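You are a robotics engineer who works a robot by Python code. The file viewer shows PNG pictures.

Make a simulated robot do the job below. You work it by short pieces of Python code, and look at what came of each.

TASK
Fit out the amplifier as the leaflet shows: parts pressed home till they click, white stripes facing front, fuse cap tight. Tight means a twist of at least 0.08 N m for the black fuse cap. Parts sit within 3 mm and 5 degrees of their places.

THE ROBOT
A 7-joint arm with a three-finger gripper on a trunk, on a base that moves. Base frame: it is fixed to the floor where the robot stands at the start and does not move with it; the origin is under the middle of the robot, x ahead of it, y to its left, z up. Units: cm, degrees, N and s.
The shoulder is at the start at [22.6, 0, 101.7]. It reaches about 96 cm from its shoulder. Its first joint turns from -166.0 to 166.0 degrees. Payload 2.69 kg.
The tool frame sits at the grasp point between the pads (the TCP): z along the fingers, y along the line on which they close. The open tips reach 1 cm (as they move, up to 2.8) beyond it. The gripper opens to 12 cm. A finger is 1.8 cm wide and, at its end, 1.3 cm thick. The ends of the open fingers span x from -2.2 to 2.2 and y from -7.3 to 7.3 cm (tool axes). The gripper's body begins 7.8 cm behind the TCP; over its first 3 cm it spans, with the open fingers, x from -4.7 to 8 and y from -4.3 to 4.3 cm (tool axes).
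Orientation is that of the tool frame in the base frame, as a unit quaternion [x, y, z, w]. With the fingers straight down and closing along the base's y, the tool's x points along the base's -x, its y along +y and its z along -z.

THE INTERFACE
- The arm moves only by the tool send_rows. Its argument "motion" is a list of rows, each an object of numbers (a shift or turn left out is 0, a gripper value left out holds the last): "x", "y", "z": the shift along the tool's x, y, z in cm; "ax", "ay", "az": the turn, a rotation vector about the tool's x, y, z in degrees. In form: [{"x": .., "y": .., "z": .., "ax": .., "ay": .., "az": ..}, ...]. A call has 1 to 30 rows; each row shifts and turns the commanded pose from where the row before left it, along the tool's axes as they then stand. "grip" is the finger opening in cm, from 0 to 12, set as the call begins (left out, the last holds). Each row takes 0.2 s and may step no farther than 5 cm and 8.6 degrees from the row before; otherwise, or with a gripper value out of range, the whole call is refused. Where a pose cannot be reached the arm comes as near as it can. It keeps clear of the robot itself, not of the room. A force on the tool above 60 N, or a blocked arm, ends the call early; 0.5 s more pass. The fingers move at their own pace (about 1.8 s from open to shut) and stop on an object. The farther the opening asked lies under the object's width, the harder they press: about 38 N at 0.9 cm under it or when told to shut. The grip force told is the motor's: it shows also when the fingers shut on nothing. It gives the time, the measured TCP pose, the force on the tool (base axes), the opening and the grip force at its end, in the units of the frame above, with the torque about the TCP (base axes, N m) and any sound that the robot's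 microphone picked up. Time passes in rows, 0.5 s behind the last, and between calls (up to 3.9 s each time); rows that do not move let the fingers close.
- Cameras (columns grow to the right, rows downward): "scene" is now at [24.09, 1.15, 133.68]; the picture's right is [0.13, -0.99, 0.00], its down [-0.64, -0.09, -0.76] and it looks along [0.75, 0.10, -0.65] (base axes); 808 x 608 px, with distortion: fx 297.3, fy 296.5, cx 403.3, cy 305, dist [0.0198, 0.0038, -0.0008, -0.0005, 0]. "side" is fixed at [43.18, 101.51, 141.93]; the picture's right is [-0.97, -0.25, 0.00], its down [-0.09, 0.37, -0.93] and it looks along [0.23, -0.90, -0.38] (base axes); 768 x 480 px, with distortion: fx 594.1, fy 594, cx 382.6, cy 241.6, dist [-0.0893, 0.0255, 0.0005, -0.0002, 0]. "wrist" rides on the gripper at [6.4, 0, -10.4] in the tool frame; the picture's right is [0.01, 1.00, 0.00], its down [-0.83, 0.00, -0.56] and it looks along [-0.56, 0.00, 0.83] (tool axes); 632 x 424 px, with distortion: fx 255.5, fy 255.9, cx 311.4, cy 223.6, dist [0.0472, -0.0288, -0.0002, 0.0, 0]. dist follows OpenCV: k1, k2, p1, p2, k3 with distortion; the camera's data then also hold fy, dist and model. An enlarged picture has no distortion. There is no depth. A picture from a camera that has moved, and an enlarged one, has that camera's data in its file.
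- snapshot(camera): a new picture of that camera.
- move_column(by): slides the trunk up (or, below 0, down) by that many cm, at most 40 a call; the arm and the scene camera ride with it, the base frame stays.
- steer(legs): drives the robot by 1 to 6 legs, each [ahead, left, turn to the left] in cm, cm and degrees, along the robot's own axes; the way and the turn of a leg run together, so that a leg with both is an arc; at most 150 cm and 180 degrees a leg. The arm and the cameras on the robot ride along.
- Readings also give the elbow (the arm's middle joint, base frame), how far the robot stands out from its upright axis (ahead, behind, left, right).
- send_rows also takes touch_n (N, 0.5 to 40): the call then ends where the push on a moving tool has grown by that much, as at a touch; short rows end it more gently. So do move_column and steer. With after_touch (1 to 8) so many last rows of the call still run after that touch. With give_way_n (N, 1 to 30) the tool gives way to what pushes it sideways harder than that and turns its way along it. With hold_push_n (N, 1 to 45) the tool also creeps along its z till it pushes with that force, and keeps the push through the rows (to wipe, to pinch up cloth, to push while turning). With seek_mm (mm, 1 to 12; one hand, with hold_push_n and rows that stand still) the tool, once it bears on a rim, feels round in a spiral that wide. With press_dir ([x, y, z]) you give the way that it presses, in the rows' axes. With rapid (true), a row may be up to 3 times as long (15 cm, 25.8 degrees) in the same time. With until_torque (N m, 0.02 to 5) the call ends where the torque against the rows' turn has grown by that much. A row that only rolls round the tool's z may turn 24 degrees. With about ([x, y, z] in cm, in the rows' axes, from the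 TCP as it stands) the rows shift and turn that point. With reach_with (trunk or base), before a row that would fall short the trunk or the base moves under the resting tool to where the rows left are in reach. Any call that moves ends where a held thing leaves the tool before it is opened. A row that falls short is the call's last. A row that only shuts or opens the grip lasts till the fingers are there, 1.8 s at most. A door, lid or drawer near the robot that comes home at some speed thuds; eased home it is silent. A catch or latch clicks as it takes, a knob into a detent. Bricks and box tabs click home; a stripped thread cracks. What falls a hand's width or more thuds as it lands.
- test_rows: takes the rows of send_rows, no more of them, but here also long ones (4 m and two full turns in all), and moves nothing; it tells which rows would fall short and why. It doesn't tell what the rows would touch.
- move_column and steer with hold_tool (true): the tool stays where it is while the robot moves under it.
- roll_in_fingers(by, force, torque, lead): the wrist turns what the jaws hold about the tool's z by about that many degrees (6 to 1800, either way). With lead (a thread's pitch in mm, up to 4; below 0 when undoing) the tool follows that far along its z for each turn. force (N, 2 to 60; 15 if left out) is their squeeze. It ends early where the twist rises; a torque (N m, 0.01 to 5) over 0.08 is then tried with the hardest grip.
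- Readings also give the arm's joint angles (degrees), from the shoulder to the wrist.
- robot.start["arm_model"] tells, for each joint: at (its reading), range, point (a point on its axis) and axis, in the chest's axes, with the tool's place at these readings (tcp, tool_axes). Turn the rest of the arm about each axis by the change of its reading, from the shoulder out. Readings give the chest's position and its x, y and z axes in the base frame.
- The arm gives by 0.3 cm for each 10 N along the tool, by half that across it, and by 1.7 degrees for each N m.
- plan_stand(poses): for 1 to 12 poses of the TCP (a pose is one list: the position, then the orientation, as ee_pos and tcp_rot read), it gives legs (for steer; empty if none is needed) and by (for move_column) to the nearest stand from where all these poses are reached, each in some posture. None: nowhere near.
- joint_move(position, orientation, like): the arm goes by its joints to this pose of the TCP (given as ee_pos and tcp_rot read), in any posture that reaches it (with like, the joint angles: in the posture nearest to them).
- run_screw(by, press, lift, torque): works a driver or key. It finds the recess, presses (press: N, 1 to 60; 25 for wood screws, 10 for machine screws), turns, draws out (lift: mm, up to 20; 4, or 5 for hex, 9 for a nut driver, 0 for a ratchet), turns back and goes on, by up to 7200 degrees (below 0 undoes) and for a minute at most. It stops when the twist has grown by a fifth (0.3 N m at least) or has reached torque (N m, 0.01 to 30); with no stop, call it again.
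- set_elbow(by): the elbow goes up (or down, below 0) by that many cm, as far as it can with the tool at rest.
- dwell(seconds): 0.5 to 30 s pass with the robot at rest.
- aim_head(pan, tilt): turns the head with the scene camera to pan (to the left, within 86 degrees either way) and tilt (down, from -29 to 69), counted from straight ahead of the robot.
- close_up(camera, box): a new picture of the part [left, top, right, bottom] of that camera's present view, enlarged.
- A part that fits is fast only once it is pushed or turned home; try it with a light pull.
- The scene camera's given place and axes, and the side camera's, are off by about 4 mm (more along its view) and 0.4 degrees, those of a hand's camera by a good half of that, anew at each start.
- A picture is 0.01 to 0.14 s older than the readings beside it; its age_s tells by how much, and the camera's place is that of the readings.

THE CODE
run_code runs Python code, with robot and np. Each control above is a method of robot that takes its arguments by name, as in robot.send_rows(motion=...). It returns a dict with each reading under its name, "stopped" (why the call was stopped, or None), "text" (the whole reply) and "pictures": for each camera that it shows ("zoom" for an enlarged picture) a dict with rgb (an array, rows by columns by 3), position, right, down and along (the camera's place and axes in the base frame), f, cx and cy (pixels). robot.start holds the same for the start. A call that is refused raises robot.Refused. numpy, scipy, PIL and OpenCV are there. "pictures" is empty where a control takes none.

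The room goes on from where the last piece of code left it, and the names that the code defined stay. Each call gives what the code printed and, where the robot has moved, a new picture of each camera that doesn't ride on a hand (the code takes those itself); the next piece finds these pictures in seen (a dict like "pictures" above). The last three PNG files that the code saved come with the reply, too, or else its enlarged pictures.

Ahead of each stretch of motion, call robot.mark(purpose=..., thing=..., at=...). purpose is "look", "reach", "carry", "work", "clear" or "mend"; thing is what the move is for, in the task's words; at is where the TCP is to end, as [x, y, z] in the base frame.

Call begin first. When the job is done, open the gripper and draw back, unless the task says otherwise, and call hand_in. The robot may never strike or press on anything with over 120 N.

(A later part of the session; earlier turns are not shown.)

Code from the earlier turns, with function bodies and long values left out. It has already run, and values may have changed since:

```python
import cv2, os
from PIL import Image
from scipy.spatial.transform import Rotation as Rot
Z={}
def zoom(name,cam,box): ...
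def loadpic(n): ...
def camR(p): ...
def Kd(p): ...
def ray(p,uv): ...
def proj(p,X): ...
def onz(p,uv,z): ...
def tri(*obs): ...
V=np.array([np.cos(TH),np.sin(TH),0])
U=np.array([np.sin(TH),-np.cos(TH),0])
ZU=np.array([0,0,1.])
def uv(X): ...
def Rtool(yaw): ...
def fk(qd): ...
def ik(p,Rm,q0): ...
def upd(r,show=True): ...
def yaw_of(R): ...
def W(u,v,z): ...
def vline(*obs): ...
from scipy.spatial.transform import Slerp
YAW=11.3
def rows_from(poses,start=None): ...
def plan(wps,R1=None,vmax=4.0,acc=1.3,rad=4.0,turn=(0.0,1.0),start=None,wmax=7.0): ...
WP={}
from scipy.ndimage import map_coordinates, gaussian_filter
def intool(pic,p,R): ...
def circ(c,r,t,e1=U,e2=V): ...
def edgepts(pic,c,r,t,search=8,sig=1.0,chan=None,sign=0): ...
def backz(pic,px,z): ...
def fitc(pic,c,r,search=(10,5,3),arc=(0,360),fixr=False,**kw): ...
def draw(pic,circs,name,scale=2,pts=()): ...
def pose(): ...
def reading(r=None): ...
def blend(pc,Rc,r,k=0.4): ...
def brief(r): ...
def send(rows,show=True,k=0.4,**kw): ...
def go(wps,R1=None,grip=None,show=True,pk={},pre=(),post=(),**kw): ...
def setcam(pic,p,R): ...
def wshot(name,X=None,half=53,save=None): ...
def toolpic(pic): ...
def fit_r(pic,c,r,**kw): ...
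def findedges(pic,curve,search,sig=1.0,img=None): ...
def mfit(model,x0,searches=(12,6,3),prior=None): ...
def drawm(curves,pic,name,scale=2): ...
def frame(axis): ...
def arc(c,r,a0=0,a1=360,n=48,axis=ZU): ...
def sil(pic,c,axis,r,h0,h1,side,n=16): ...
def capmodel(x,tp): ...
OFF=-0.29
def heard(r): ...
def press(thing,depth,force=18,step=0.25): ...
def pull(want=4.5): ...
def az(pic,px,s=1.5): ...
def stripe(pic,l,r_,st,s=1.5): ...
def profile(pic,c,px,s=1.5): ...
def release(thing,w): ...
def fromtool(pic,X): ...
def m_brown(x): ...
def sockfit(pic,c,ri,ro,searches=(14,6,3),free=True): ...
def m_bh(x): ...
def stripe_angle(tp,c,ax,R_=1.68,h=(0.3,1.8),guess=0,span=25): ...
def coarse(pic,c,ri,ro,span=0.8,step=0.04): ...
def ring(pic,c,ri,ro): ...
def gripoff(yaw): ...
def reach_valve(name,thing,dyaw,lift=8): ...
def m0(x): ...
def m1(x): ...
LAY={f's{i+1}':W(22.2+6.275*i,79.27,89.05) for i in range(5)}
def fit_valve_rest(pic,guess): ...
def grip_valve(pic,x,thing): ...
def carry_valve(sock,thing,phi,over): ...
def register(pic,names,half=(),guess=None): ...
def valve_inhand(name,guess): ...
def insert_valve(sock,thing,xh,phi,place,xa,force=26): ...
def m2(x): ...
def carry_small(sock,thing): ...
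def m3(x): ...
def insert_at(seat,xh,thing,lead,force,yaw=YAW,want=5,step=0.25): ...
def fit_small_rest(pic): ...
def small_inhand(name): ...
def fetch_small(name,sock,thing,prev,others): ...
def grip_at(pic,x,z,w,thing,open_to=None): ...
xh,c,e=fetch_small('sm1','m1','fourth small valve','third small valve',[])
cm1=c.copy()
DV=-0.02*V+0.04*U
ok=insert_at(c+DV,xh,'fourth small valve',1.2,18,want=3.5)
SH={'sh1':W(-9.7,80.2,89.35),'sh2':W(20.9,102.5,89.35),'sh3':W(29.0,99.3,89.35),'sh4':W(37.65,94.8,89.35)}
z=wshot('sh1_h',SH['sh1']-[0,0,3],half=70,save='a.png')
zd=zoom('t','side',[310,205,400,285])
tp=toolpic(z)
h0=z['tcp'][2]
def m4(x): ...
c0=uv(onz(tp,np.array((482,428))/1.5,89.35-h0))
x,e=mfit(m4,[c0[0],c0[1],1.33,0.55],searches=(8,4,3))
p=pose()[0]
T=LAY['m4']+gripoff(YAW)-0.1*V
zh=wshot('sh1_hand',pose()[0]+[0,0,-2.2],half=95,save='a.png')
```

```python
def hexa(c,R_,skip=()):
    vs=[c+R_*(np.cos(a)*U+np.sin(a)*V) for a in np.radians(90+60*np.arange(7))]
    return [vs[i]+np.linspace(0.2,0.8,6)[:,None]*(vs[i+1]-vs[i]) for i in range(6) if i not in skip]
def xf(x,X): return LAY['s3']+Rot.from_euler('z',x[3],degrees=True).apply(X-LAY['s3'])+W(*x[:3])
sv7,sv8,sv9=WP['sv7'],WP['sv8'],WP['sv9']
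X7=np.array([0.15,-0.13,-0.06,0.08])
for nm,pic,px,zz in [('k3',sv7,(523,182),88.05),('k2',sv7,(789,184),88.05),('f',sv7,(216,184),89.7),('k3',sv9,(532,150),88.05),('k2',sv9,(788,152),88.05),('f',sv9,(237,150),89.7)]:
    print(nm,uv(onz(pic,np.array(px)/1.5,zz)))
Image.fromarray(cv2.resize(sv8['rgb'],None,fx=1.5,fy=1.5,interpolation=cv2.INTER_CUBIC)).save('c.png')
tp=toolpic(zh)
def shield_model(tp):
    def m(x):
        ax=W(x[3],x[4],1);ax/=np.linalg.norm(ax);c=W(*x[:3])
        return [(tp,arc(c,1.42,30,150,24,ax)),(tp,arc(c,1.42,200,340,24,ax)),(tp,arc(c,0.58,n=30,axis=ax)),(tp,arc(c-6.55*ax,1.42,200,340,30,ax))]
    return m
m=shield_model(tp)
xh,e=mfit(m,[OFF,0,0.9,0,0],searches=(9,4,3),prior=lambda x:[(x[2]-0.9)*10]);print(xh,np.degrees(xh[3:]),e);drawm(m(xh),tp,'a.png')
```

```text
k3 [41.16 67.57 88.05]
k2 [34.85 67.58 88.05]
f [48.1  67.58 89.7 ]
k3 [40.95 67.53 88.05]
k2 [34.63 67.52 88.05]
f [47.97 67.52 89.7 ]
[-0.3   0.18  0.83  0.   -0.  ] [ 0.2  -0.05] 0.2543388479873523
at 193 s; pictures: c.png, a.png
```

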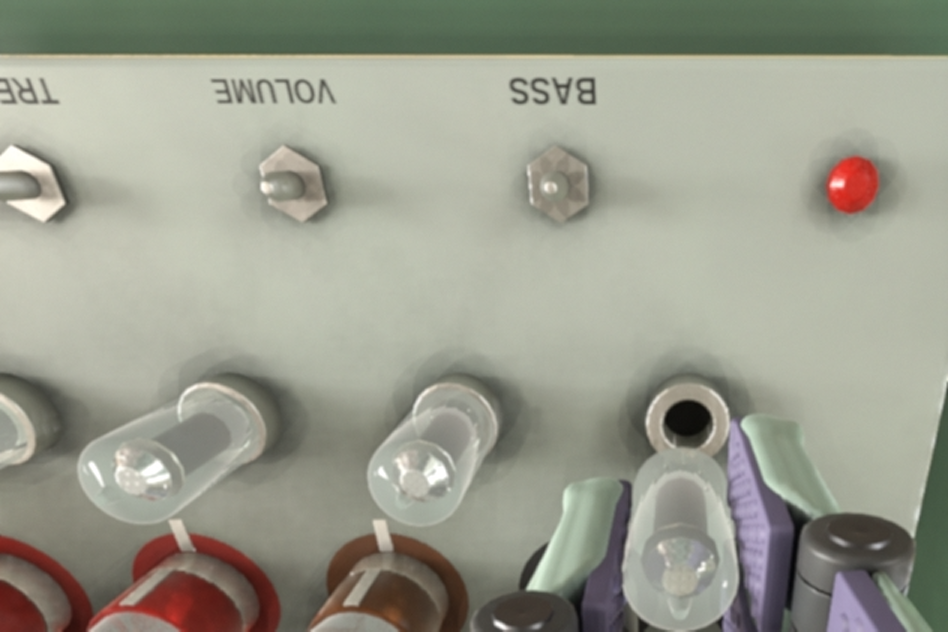

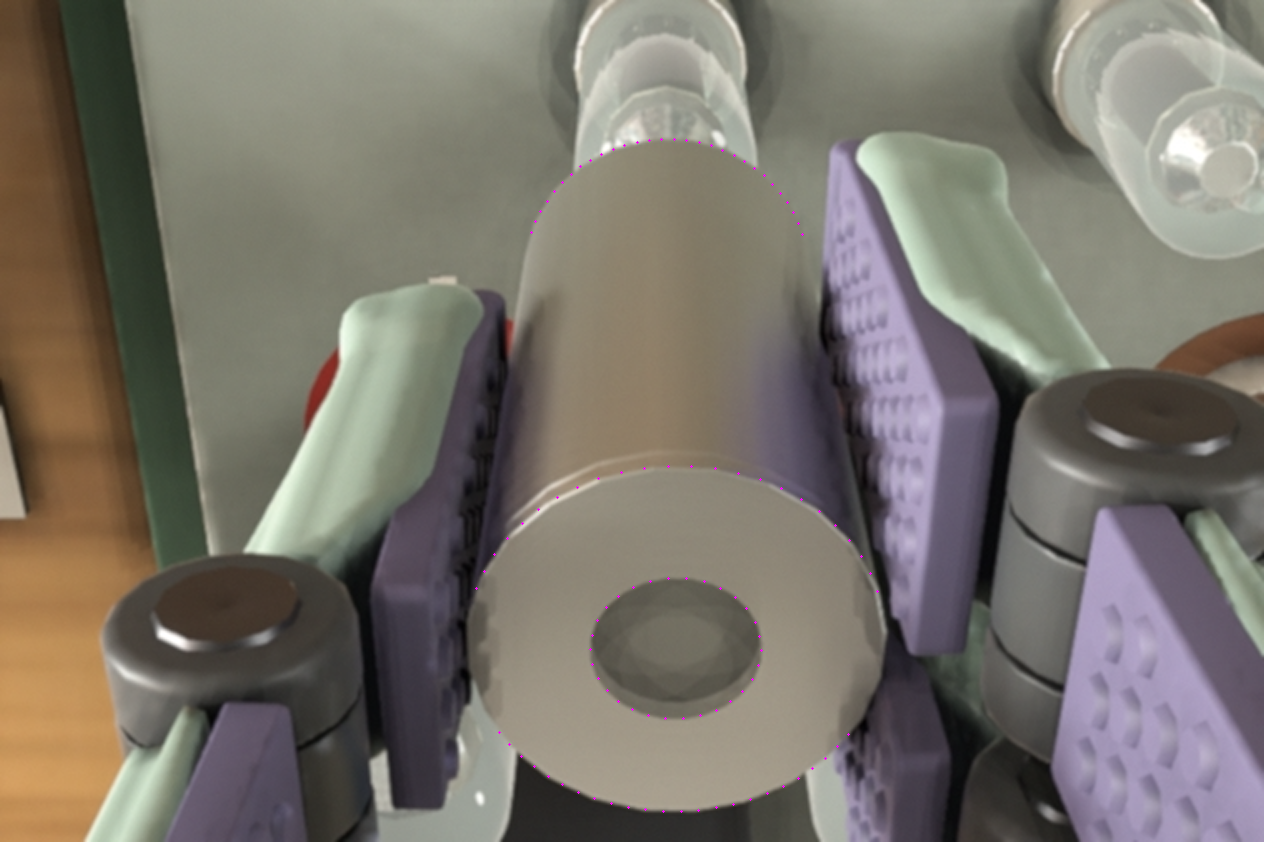

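```python
def kpos(y,i): return W(y[0]+6.277*(i-2),y[1],y[2])
def mj(y):
    x8=y[8:12];x9=y[12:16];o=[]
    for pic,xx,ks,fu in ((sv7,X7,(2,3),1),(sv8,x8,(1,2),0),(sv9,x9,(2,3),1)):
        for i in ks: o+=[(pic,cv) for cv in hexa(xf(xx,kpos(y,i)),y[3])]
        if fu: o.append((pic,arc(xf(xx,W(y[4],y[5],y[6])),y[7],-100,100,24)));o.append((pic,arc(xf(xx,W(y[4],y[5],y[6])),y[7],140,220,10)))
    c=xf(x8,LAY['m1']);o+=[(sv8,arc(c,0.67,200,340,24)),(sv8,arc(c,1.135,150,390,24))]
    for k in ('m2','m3'): o.append((sv8,arc(xf(x8,LAY[k]),1.135,190,290,14)))
    for k in ('m4',): o.append((sv9,arc(xf(x9,LAY[k]),1.135,180,360,24)))
    for k in ('m3','m2'): o.append((sv9,arc(xf(x9,LAY[k]),1.135,270,380,14)))
    return o
d8=uv(cm1-LAY['m1'])
y0=[34.72,67.7,88.1,0.85,47.95,67.7,89.75,0.85,d8[0],d8[1],0,0,-0.05,-0.17,0,0]
y,e=mfit(mj,y0,searches=(4,2.5,2));print(np.round(y,3).tolist(),e)
drawm(mj(y),sv9,'b.png');drawm(mj(y),sv8,'c.png')
print(uv(xf(y[12:16],LAY['m4'])))
```

```text
[34.75, 67.707, 88.203, 0.786, 47.994, 67.726, 89.579, 0.832, -0.267, -0.089, -0.071, 0.208, -0.004, -0.166, 0.075, -0.081] 0.2551877222477917
[44.15 73.01 89.13]
at 193 s; pictures: b.png, c.png
```

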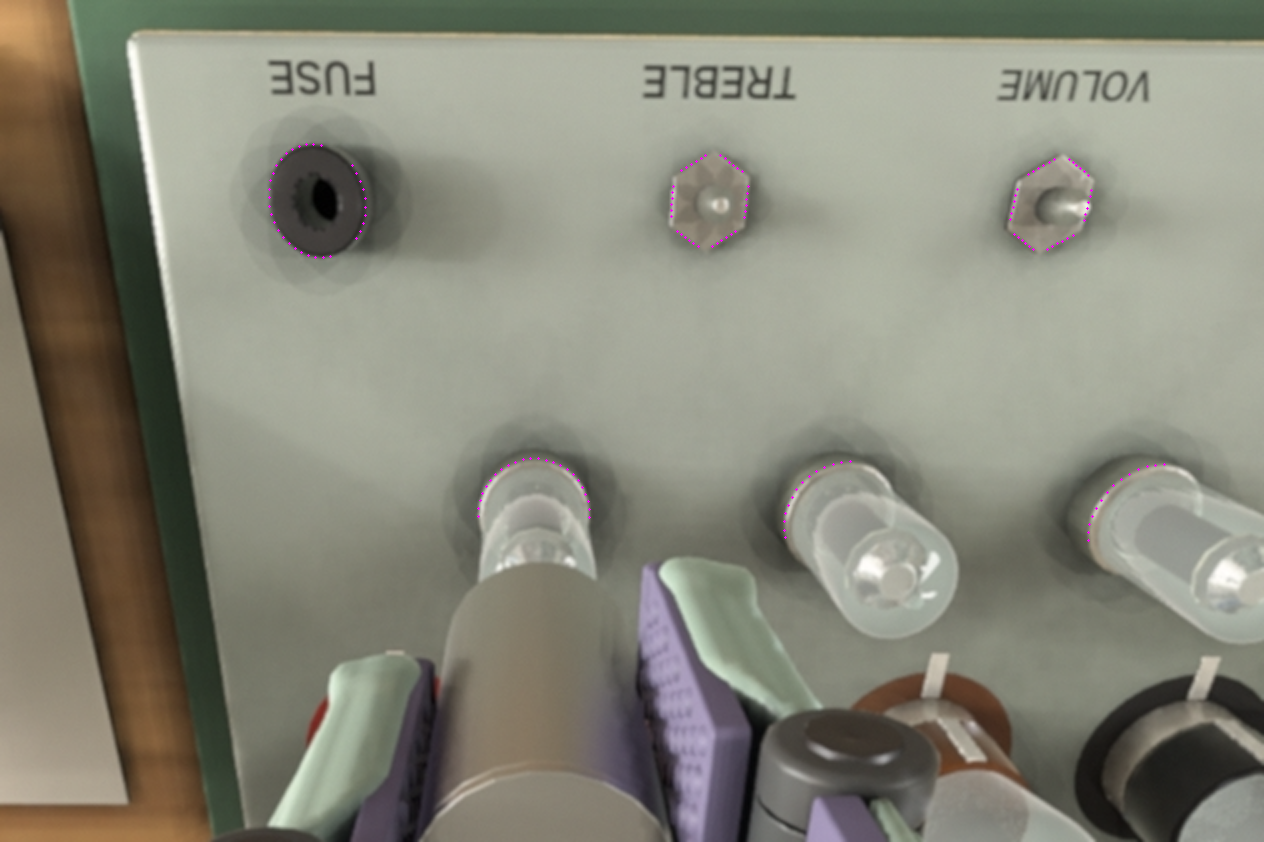

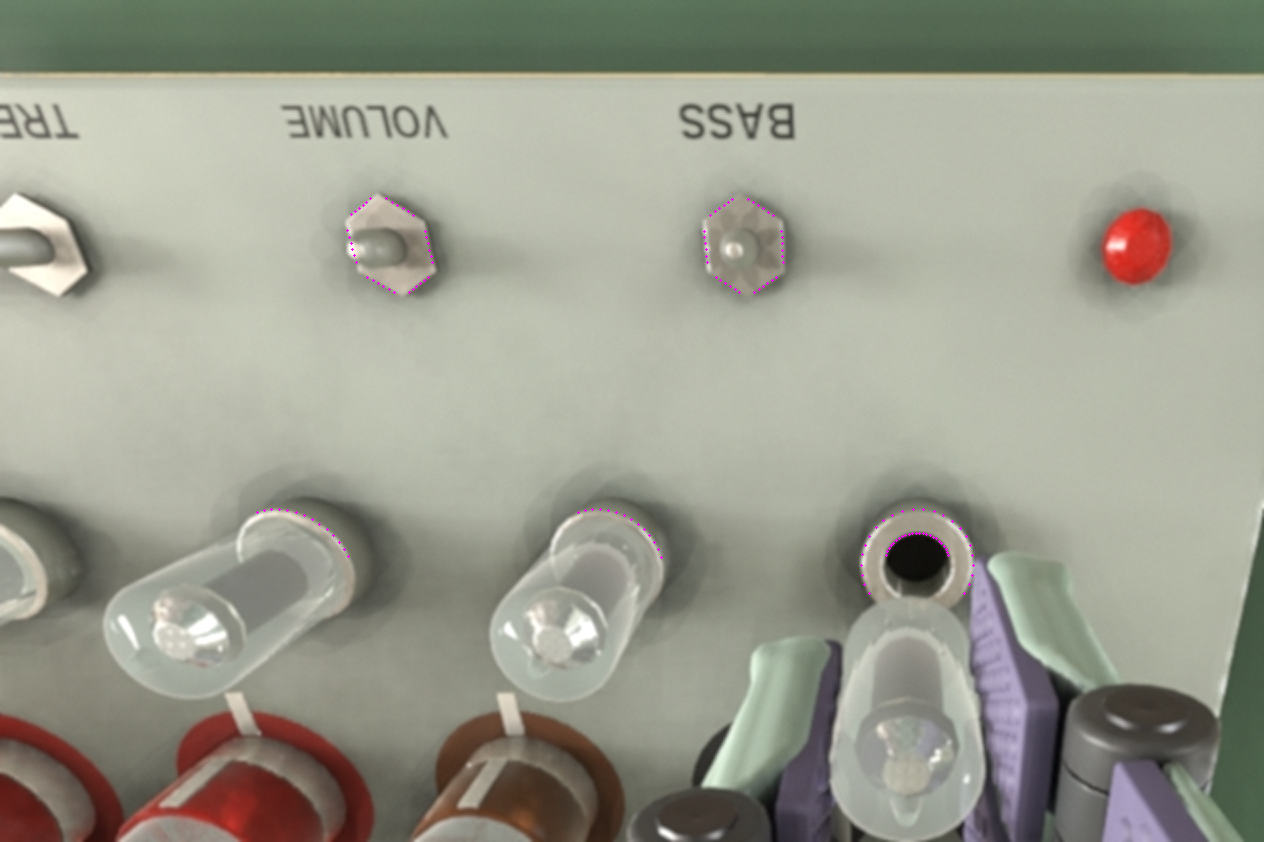

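```python
for i in (1,2,3): LAY[f'k{i}']=W(34.75+6.277*(i-2),67.71,88.2)
LAY['fuse']=W(47.99,67.72,89.6)
def slide_on(seat,xb,thing,force,want=4,slow=1.6,yaw=YAW):
    """straight down from where the hand stands, the side correction in the first rows"""
    p,R=pose();T=np.array(seat)-Rot.from_euler('z',yaw-YAW,degrees=True).apply(W(*xb));print('seat at',uv(T))
    robot.mark(purpose='work',thing=thing,at=list(T))
    zs_=[];zc=p[2]
    while zc>T[2]-force/23-0.5:
        zc-=0.5 if zc-T[2]>slow else 0.28;zs_.append(zc)
    sl=Slerp([0,1],Rot.concatenate([R,Rtool(yaw)]));ps=[]
    for i,zc in enumerate(zs_):
        f_=min((i+1)/2,1);ps.append((np.r_[p[:2]+(T-p)[:2]*f_,zc],sl(f_)))
    r=send(rows_from(ps),touch_n=force)
    return bool(heard(r)) and pull(want)
def foot(xh,L):
    ax=np.array([xh[3],xh[4],1]);return xh[:3]-L*ax/np.linalg.norm(ax)
seat=xf(y[12:16],LAY['m4'])-[0,0,1.2]+0.02*U-0.03*V
ok=slide_on(seat,foot(xh,6.55),'shield can',20)
zd=zoom('t','side',[340,200,400,250]);Image.fromarray(zd['rgb']).save('c.png')
z=wshot('t',pose()[0]+[0,0,-3],half=95,save='a.png')
```

```text
seat at [44.49 72.8  93.64]
t=197.5 uvz=[44.57 72.7  94.34] yaw=11.0 lean_uv=[0.03 0.34] Fuvz=[0.55 0.71 0.  ] T=[0.03, 0.02, 0.0] w=2.76 gf=27.1 elb=[ 52.  38. 111.] j7=-161.0 stop=stopped in row 19: the force on the tool changed by as much as was asked; the commanded pose now lies on the row's line, as far along as the tool got
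   >> ["stopped in row 19: the force on the tool changed by as much as was asked; the commanded pose now lies on the row's line, as far along as the tool got"]
   off cmd [ 0.08 -0.1   2.28] [ 0.03 -0.34 -0.28]
at 197 s; pictures: scene, side, c.png, a.png
```

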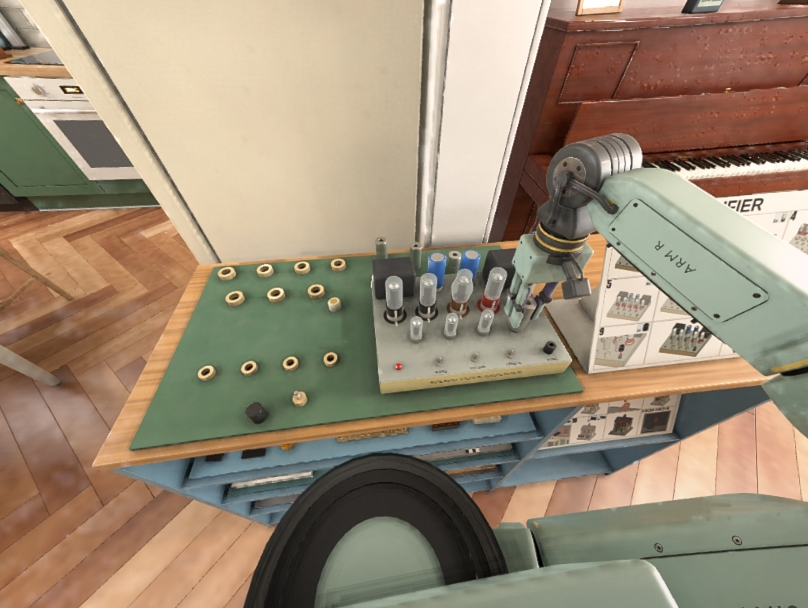

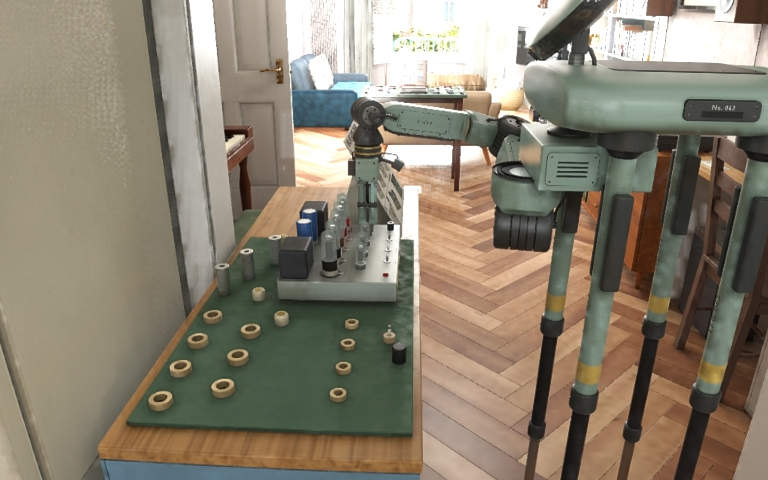

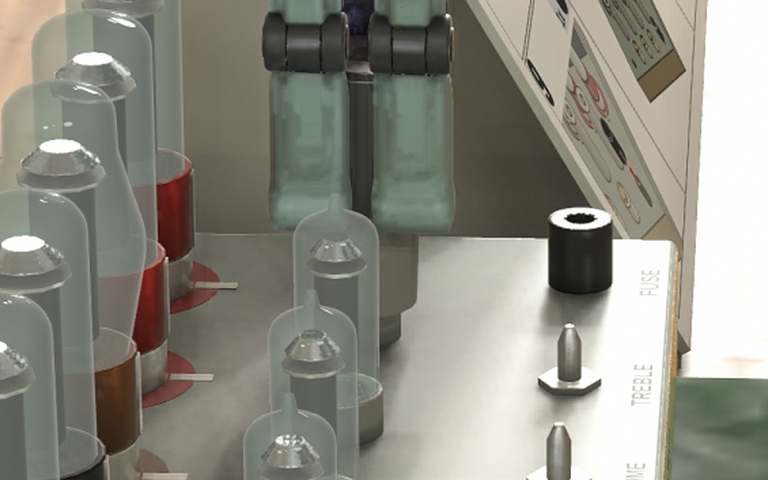

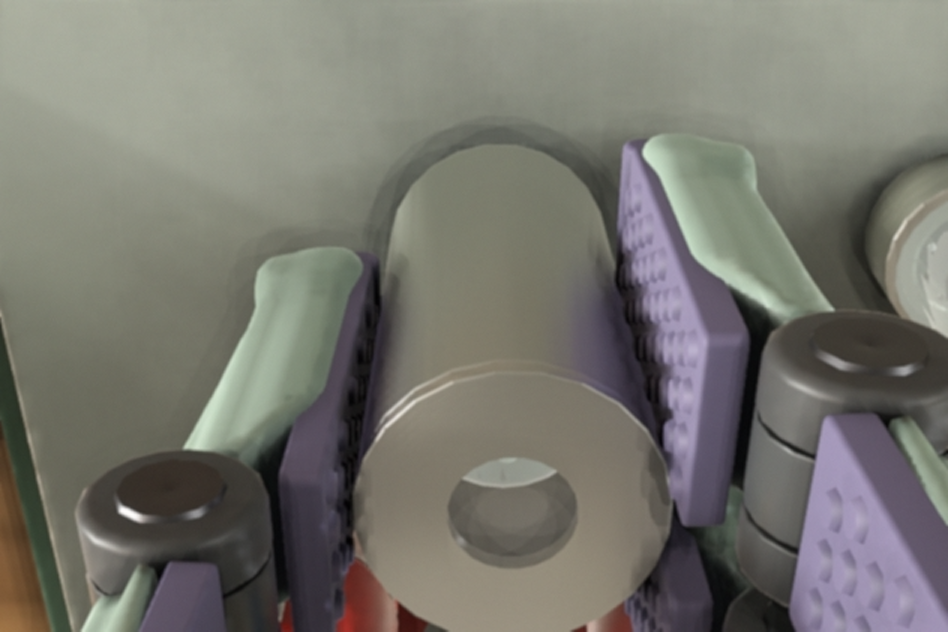

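```python
zd=zoom('t1','side',[355,222,385,244]);Image.fromarray(zd['rgb']).save('c.png')
zd=zoom('t2','scene',[495,295,545,345]);Image.fromarray(zd['rgb']).save('b.png')
tp=toolpic(z);m=shield_model(tp)
x2,e=mfit(m,xh,searches=(9,4,3),prior=lambda x:[(x[2]-0.9)*3]);print(x2,np.degrees(x2[3:]),e,foot(x2,6.55));drawm(m(x2),tp,'a.png')
```

```text
[-0.34 -0.01  0.98 -0.01 -0.03] [-0.35 -1.95] 0.22735228233474922 [-0.3   0.21 -5.57]
at 197 s; pictures: c.png, b.png, a.png
```

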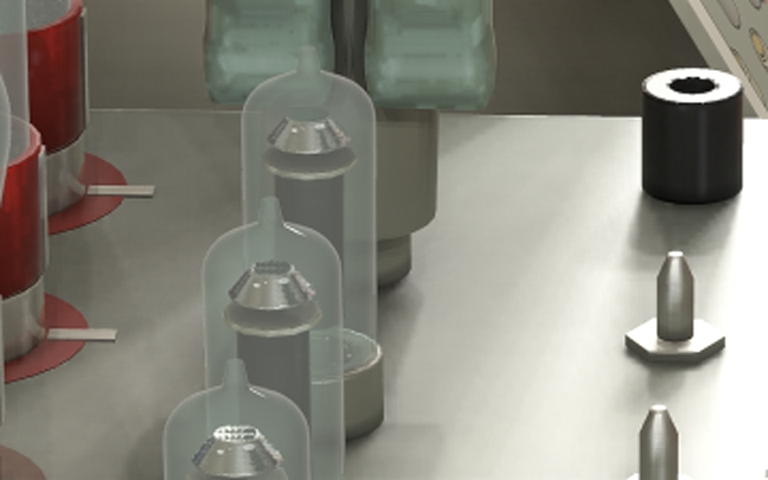

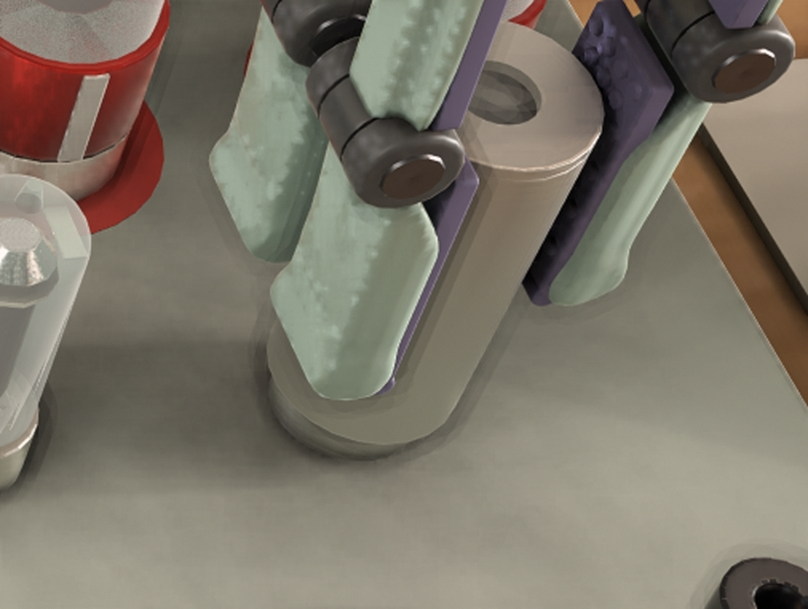

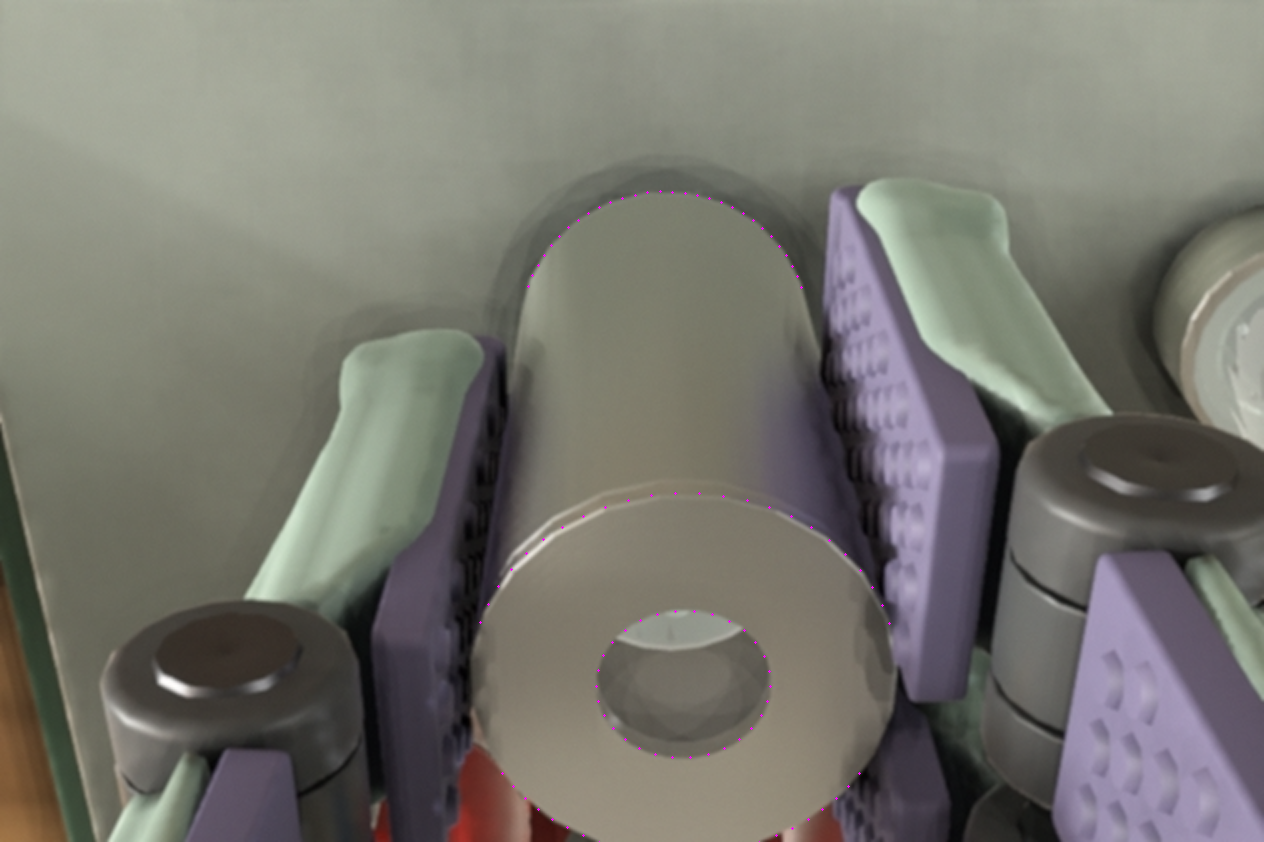

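```python
p,R=pose();ft=np.array([0,0.3,5.3]);F0=p+R.apply(ft)
R2=R*Rot.from_euler('y',1.8,degrees=True);F1=F0+0.14*V+[0,0,0.08]
p2_=F1-R2.apply(ft)
robot.mark(purpose='mend',thing='shield can',at=list(p2_-[0,0,1.1]))
ps=[(p2_,R2)]+[(p2_-[0,0,0.22*(i+1)],R2) for i in range(11)]
r=send(rows_from(ps),touch_n=20)
if heard(r): ok=pull(4)
zd=zoom('t1','side',[355,222,385,244]);Image.fromarray(zd['rgb']).save('c.png')
zd=zoom('t2','scene',[495,295,545,345]);Image.fromarray(zd['rgb']).save('b.png')
```

```text
t=199.4 uvz=[44.45 73.17 94.35] yaw=11.0 lean_uv=[ 0.07 -1.62] Fuvz=[ 0.8  -0.06  1.7 ] T=[-0.06, -0.04, -0.03] w=2.76 gf=27.9 elb=[ 53.  39. 111.] j7=-160.7 stop=stopped in row 7: the force on the tool changed by as much as was asked; the commanded pose now lies on the row's line, as far along as the tool got
   >> ["stopped in row 7: the force on the tool changed by as much as was asked; the commanded pose now lies on the row's line, as far along as the tool got"]
   off cmd [-0.12  0.17  2.35] [-0.07  0.15  0.  ]
at 199 s; pictures: scene, side, c.png, b.png
```

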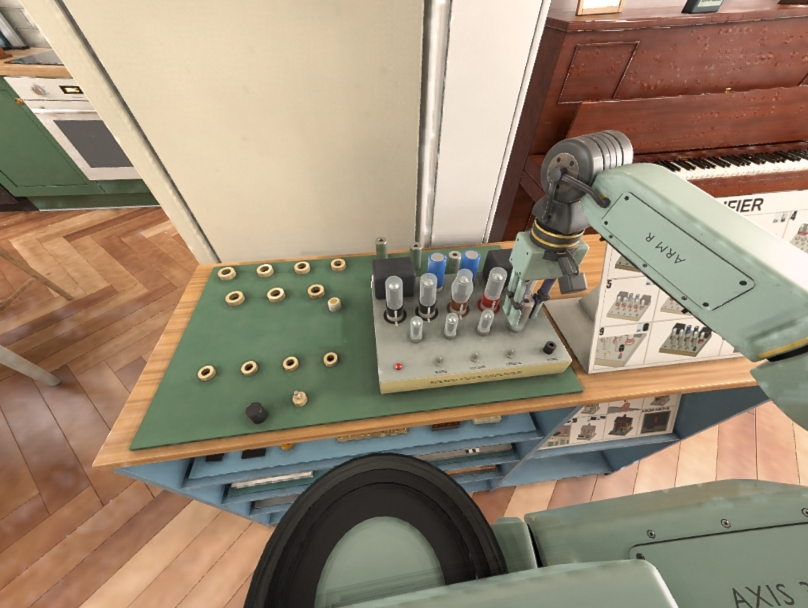

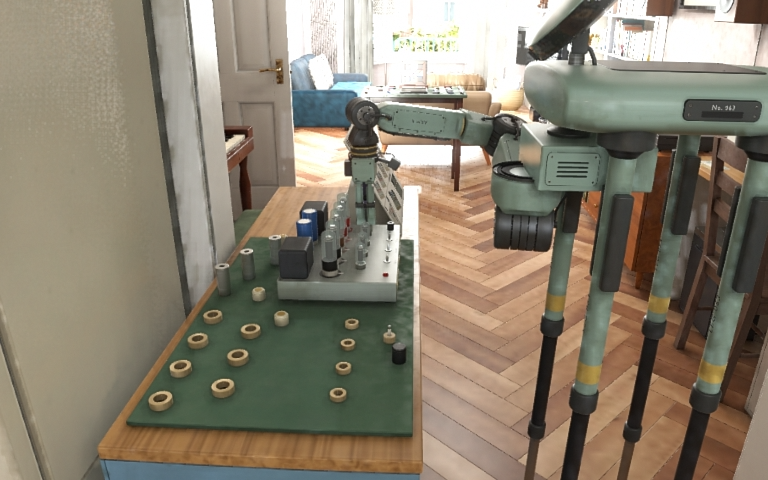

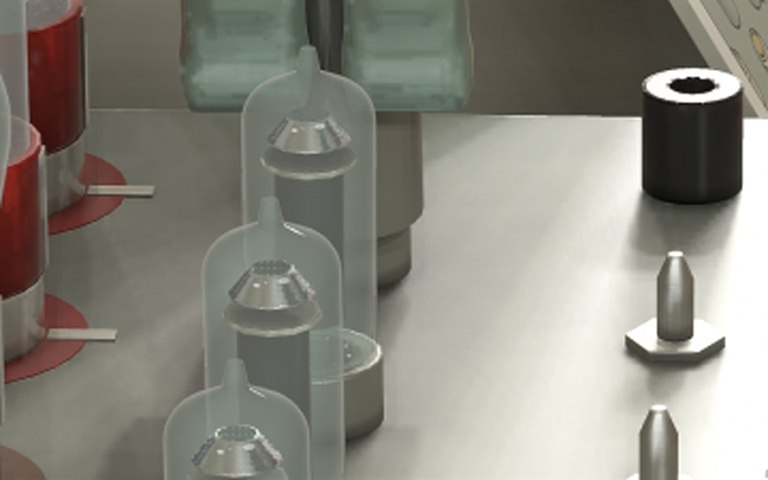

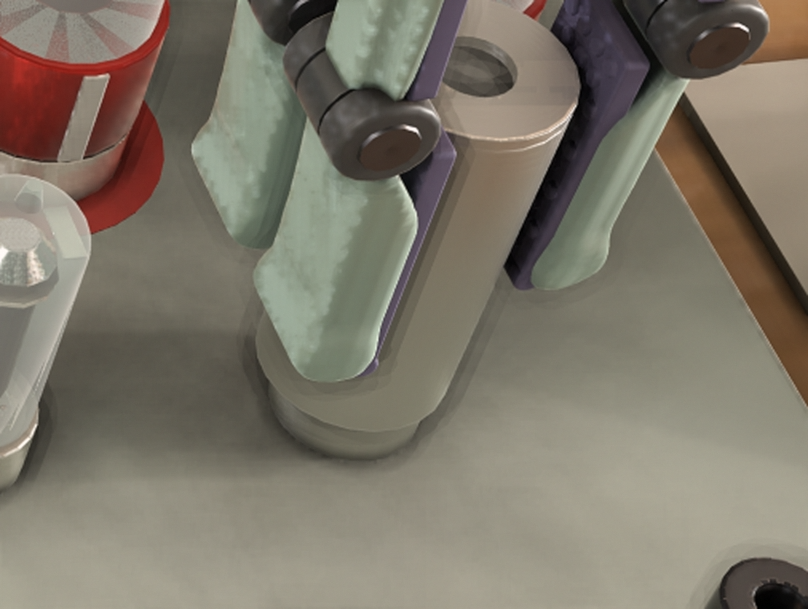

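```python
pm=WP['m4']
def ms(x):
    c=W(x[0],x[1],89.0);return [(pm,arc(c,x[2],160,380,40)),(pm,arc(c-[0,0,x[3]],x[2],235,305,20))]
x,e=mfit(ms,[44.3,73.08,1.11,1.1],searches=(8,4,3));print('socket',x,e);hs=x[3];rs=x[2]
sd=Z['t1'];sc=Z['t2']
c_sd=uv(onz(sd,(343,262),88.0));c_sc=uv(onz(sc,(345,400),88.0));print(c_sd,c_sc)
im1=cv2.resize(sd['rgb'][150:330,300:480],None,fx=5,fy=5,interpolation=cv2.INTER_CUBIC)
im2=cv2.resize(sc['rgb'][290:480,240:480],None,fx=4,fy=4,interpolation=cv2.INTER_CUBIC)
Image.fromarray(im1).save('a.png');Image.fromarray(im2).save('b.png')
z=wshot('t3',pose()[0]+[0,0,-5]-1.5*U,half=95,save='c.png')
```

```text
socket [44.3  73.09  1.11  0.87] 0.2557020182642823
[44.4  73.35 88.  ] [44.13 72.94 88.  ]
at 199 s; pictures: a.png, b.png, c.png
```

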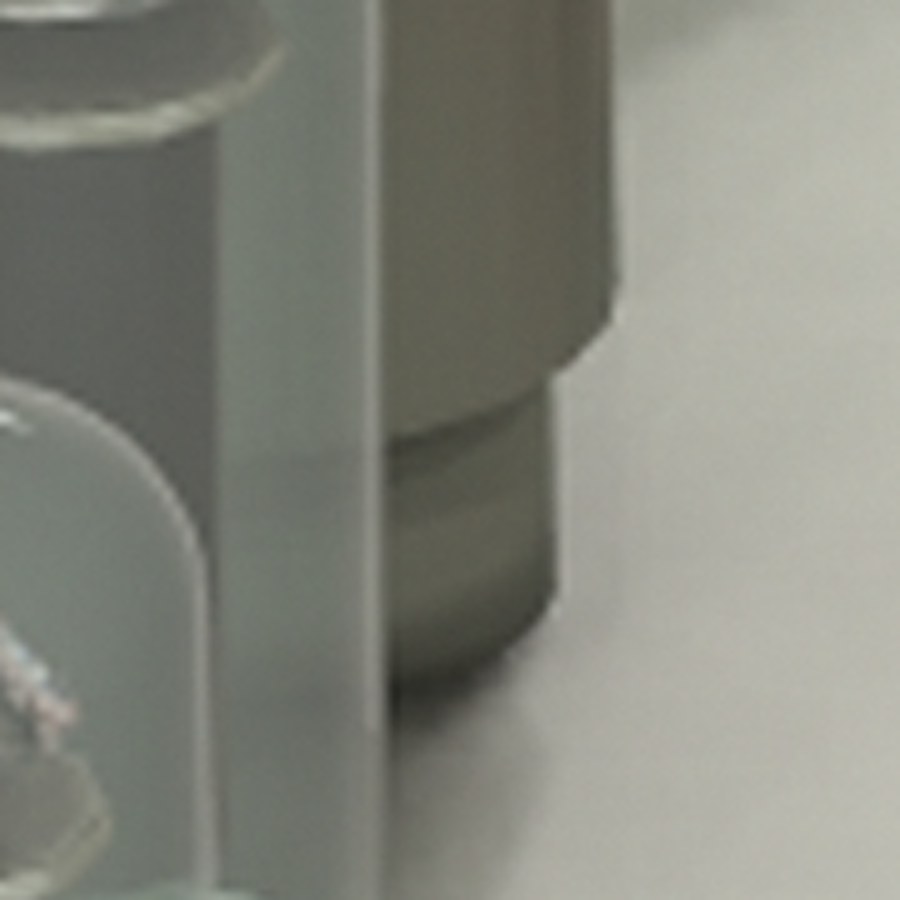

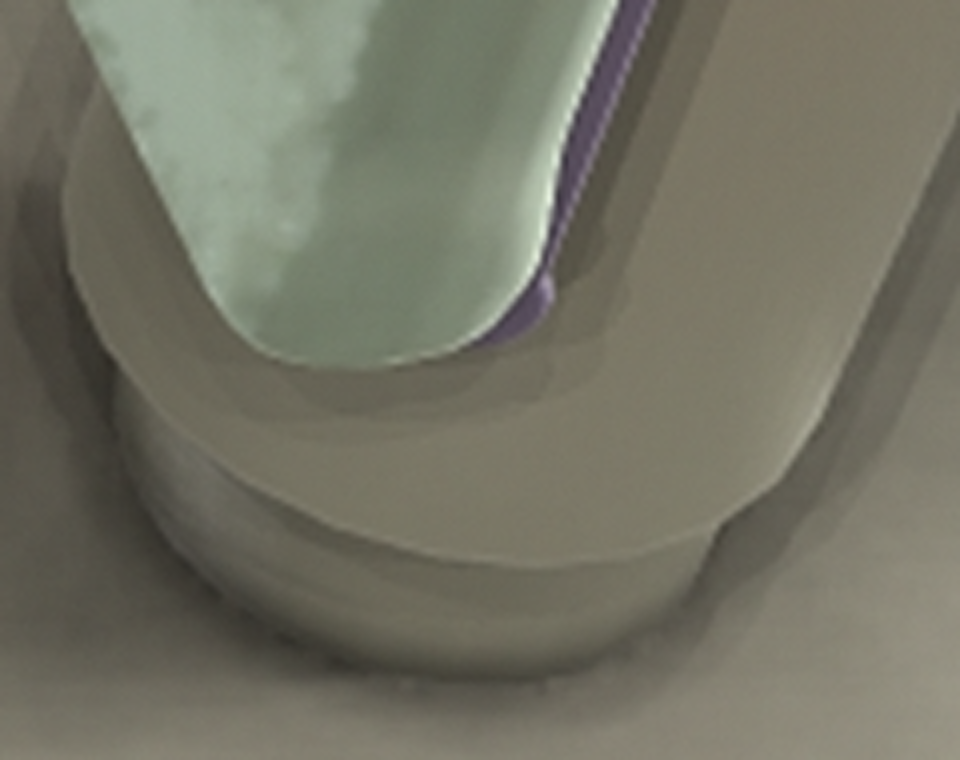

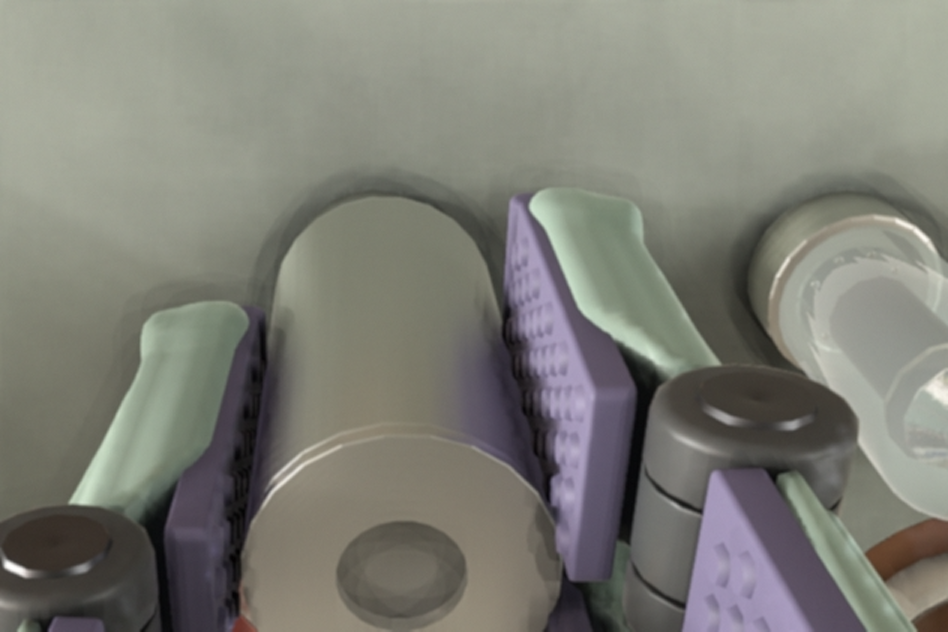

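```python
def register2(pic,ks=(),fuse=False,ms=(),x0=(0,0,0,0),name='b.png',span=0.5):
    def m(x):
        o=[]
        for i in ks: o+=[(pic,cv) for cv in hexa(xf(x,LAY[f'k{i}']),0.786)]
        if fuse: o+=[(pic,arc(xf(x,LAY['fuse']),0.83,-100,100,24)),(pic,arc(xf(x,LAY['fuse']),0.83,140,220,10))]
        for k,a0,a1 in ms: o.append((pic,arc(xf(x,LAY[k]),1.135,a0,a1,20)))
        return o
    g=gaussian_filter(pic['rgb'].astype(float),(1,1,0));gm=np.sqrt((np.gradient(g,axis=0)**2+np.gradient(g,axis=1)**2).sum(2))
    P=np.concatenate([cv for _,cv in m(np.array(x0,float))]);d=np.arange(-span,span+.01,0.05);best=(-1,)
    for a in d:
        for b in d:
            px=proj(pic,P+a*U+b*V);s=np.sqrt(map_coordinates(gm,[px[:,1],px[:,0]],order=1)).mean()
            if s>best[0]: best=(s,a,b)
    x,e=mfit(m,np.array(x0,float)+[best[1],best[2],0,0],searches=(3,2,2));print('amp',np.round(x,3),e);drawm(m(x),pic,name);return x,e
sv=wshot('sv10',LAY['m4']-2.3*V-2*U,half=170)
xa,e=register2(sv,(2,3),True,[('m3',250,380)])
c4=xf(xa,LAY['m4']);print('m4',uv(c4))
def mf(x): return [(z,arc(W(x[0],x[1],c4[2]+0.03),x[2],195,345,40))]
x,e=mfit(mf,[uv(c4)[0],uv(c4)[1],1.39],searches=(10,5,3));print('foot',np.round(x,3),e,'offset',x[:2]-uv(c4)[:2]);drawm(mf(x),z,'a.png')
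p,R=pose();print('foot in tool',R.inv().apply(W(x[0],x[1],c4[2]+0.03)-p))
```

```text
amp [ 0.16 -0.14 -0.08  0.03] 0.25715873099835285
m4 [44.32 73.05 88.97]
foot [44.17 73.13  1.41] 0.24669528435895127 offset [-0.16  0.08]
foot in tool [-0.11  0.29  5.35]
at 199 s; pictures: b.png, a.png
```

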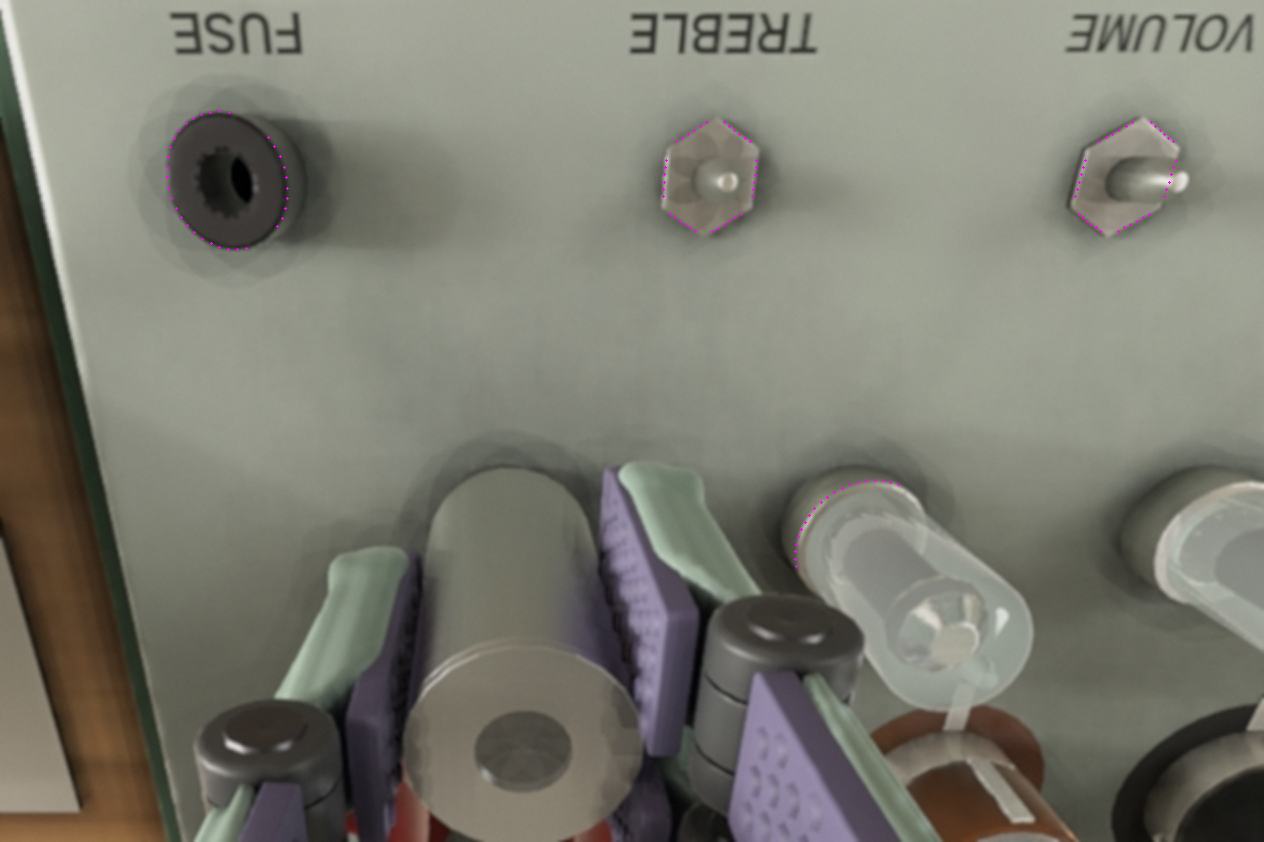

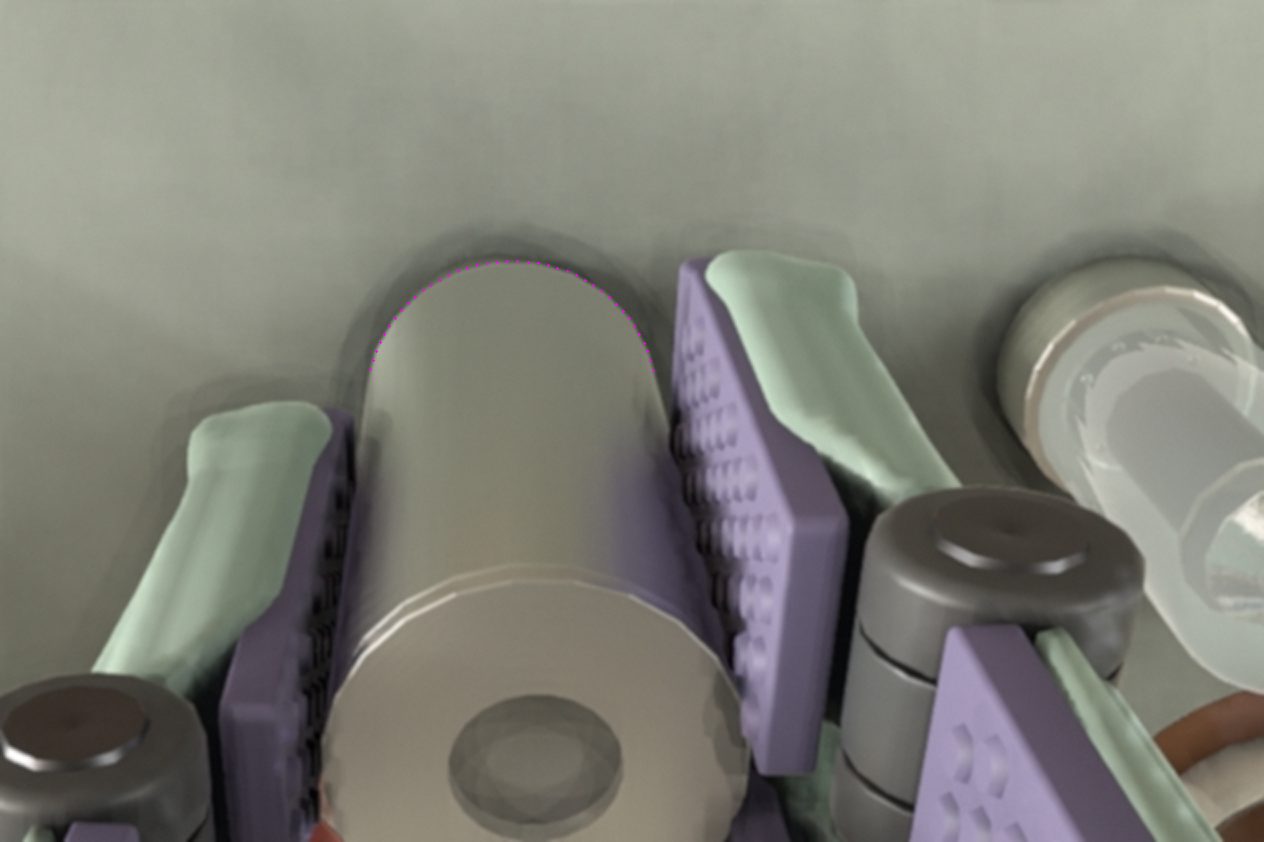

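```python
ftw=W(x[0],x[1],c4[2]+0.03)
zt=wshot('t4',pose()[0]+[0,0,-1.5],half=95)
def mt(x):
    c=W(*x[:3]);ax=(c-ftw)/np.linalg.norm(c-ftw)
    return [(zt,arc(c,1.415,30,150,24,ax)),(zt,arc(c,1.415,200,340,24,ax)),(zt,arc(c,0.578,n=30,axis=ax))]
c0=uv(pose()[0]+pose()[1].apply([0,0.38,-0.95]))
xt,e=mfit(mt,c0,searches=(10,5,3));top=W(*xt);L=np.linalg.norm(top-ftw);ax=(top-ftw)/L
print(xt,e,'L',L,'tilt uv',np.degrees(uv(ax)[:2]));drawm(mt(xt),zt,'a.png')
assert e<0.5 and np.degrees(np.arccos(ax[2]))<4
p,R=pose();rv=np.cross(ax,ZU);Q=Rot.from_rotvec(rv)
R2=Q*R;p2_=np.r_[c4[:2],ftw[2]+0.1]+Q.apply(p-ftw)
robot.mark(purpose='mend',thing='shield can',at=list(p2_-[0,0,1.0]))
send(rows_from([(p2_,R2)]))
r=send([{}]*4,hold_push_n=20,seek_mm=2.5)
if heard(r): ok=pull(4)
zd=zoom('t1','side',[355,222,385,244]);Image.fromarray(zd['rgb']).save('c.png')
zd=zoom('t2','scene',[495,295,545,345]);Image.fromarray(zd['rgb']).save('b.png')
```

```text
[44.08 73.2  95.44] 0.23711405358835122 L 6.436523076525945 tilt uv [-0.76  0.62]
t=199.8 uvz=[44.68 72.91 94.39] yaw=10.9 lean_uv=[-1.06 -1.39] Fuvz=[ 0.22  0.57 -0.7 ] T=[0.03, 0.0, -0.03] w=2.76 gf=27.4 elb=[ 53.  39. 111.] j7=-161.6 stop=None
   off cmd [ 0.01 -0.13 -0.06] [ 0.29  0.45 -0.13]
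t=202.3 uvz=[44.52 73.08 93.18] yaw=10.8 lean_uv=[-0.69 -1.08] Fuvz=[-0.02 -2.65  3.  ] T=[0.0, 0.01, 0.01] w=2.76 gf=27.9 elb=[ 53.  39. 110.] j7=-161.1 stop=stopped in row 4: it sank and bears again, or is held from two sides; the commanded pose is now the measured one
   >> ['mean force: [0.43, 0.52, 5.76]', 'the tool went since the first touch: [0.02, 0.05, -0.11]', 'heard: snap', 'stopped in row 4: it sank and bears again, or is held from two sides; the commanded pose is now the measured one']
   off cmd [-0.15  0.1  -1.24] [-0.14 -0.1  -0.19]
t=203.2 uvz=[44.53 73.09 93.18] yaw=10.9 lean_uv=[-0.7 -1.2] Fuvz=[-0.41 -4.1  -3.6 ] T=[-0.05, -0.03, 0.0] w=2.76 gf=27.5 elb=[ 53.  39. 110.] j7=-161.1 stop=None
   >> ['mean force: [-3.66, 0.74, -4.76]']
   off cmd [-0.   0.  -0.3] [-0.01  0.11  0.11]
pull -4.76 rose 0.0 holds True
at 203 s; pictures: scene, side, a.png, c.png, b.png
```

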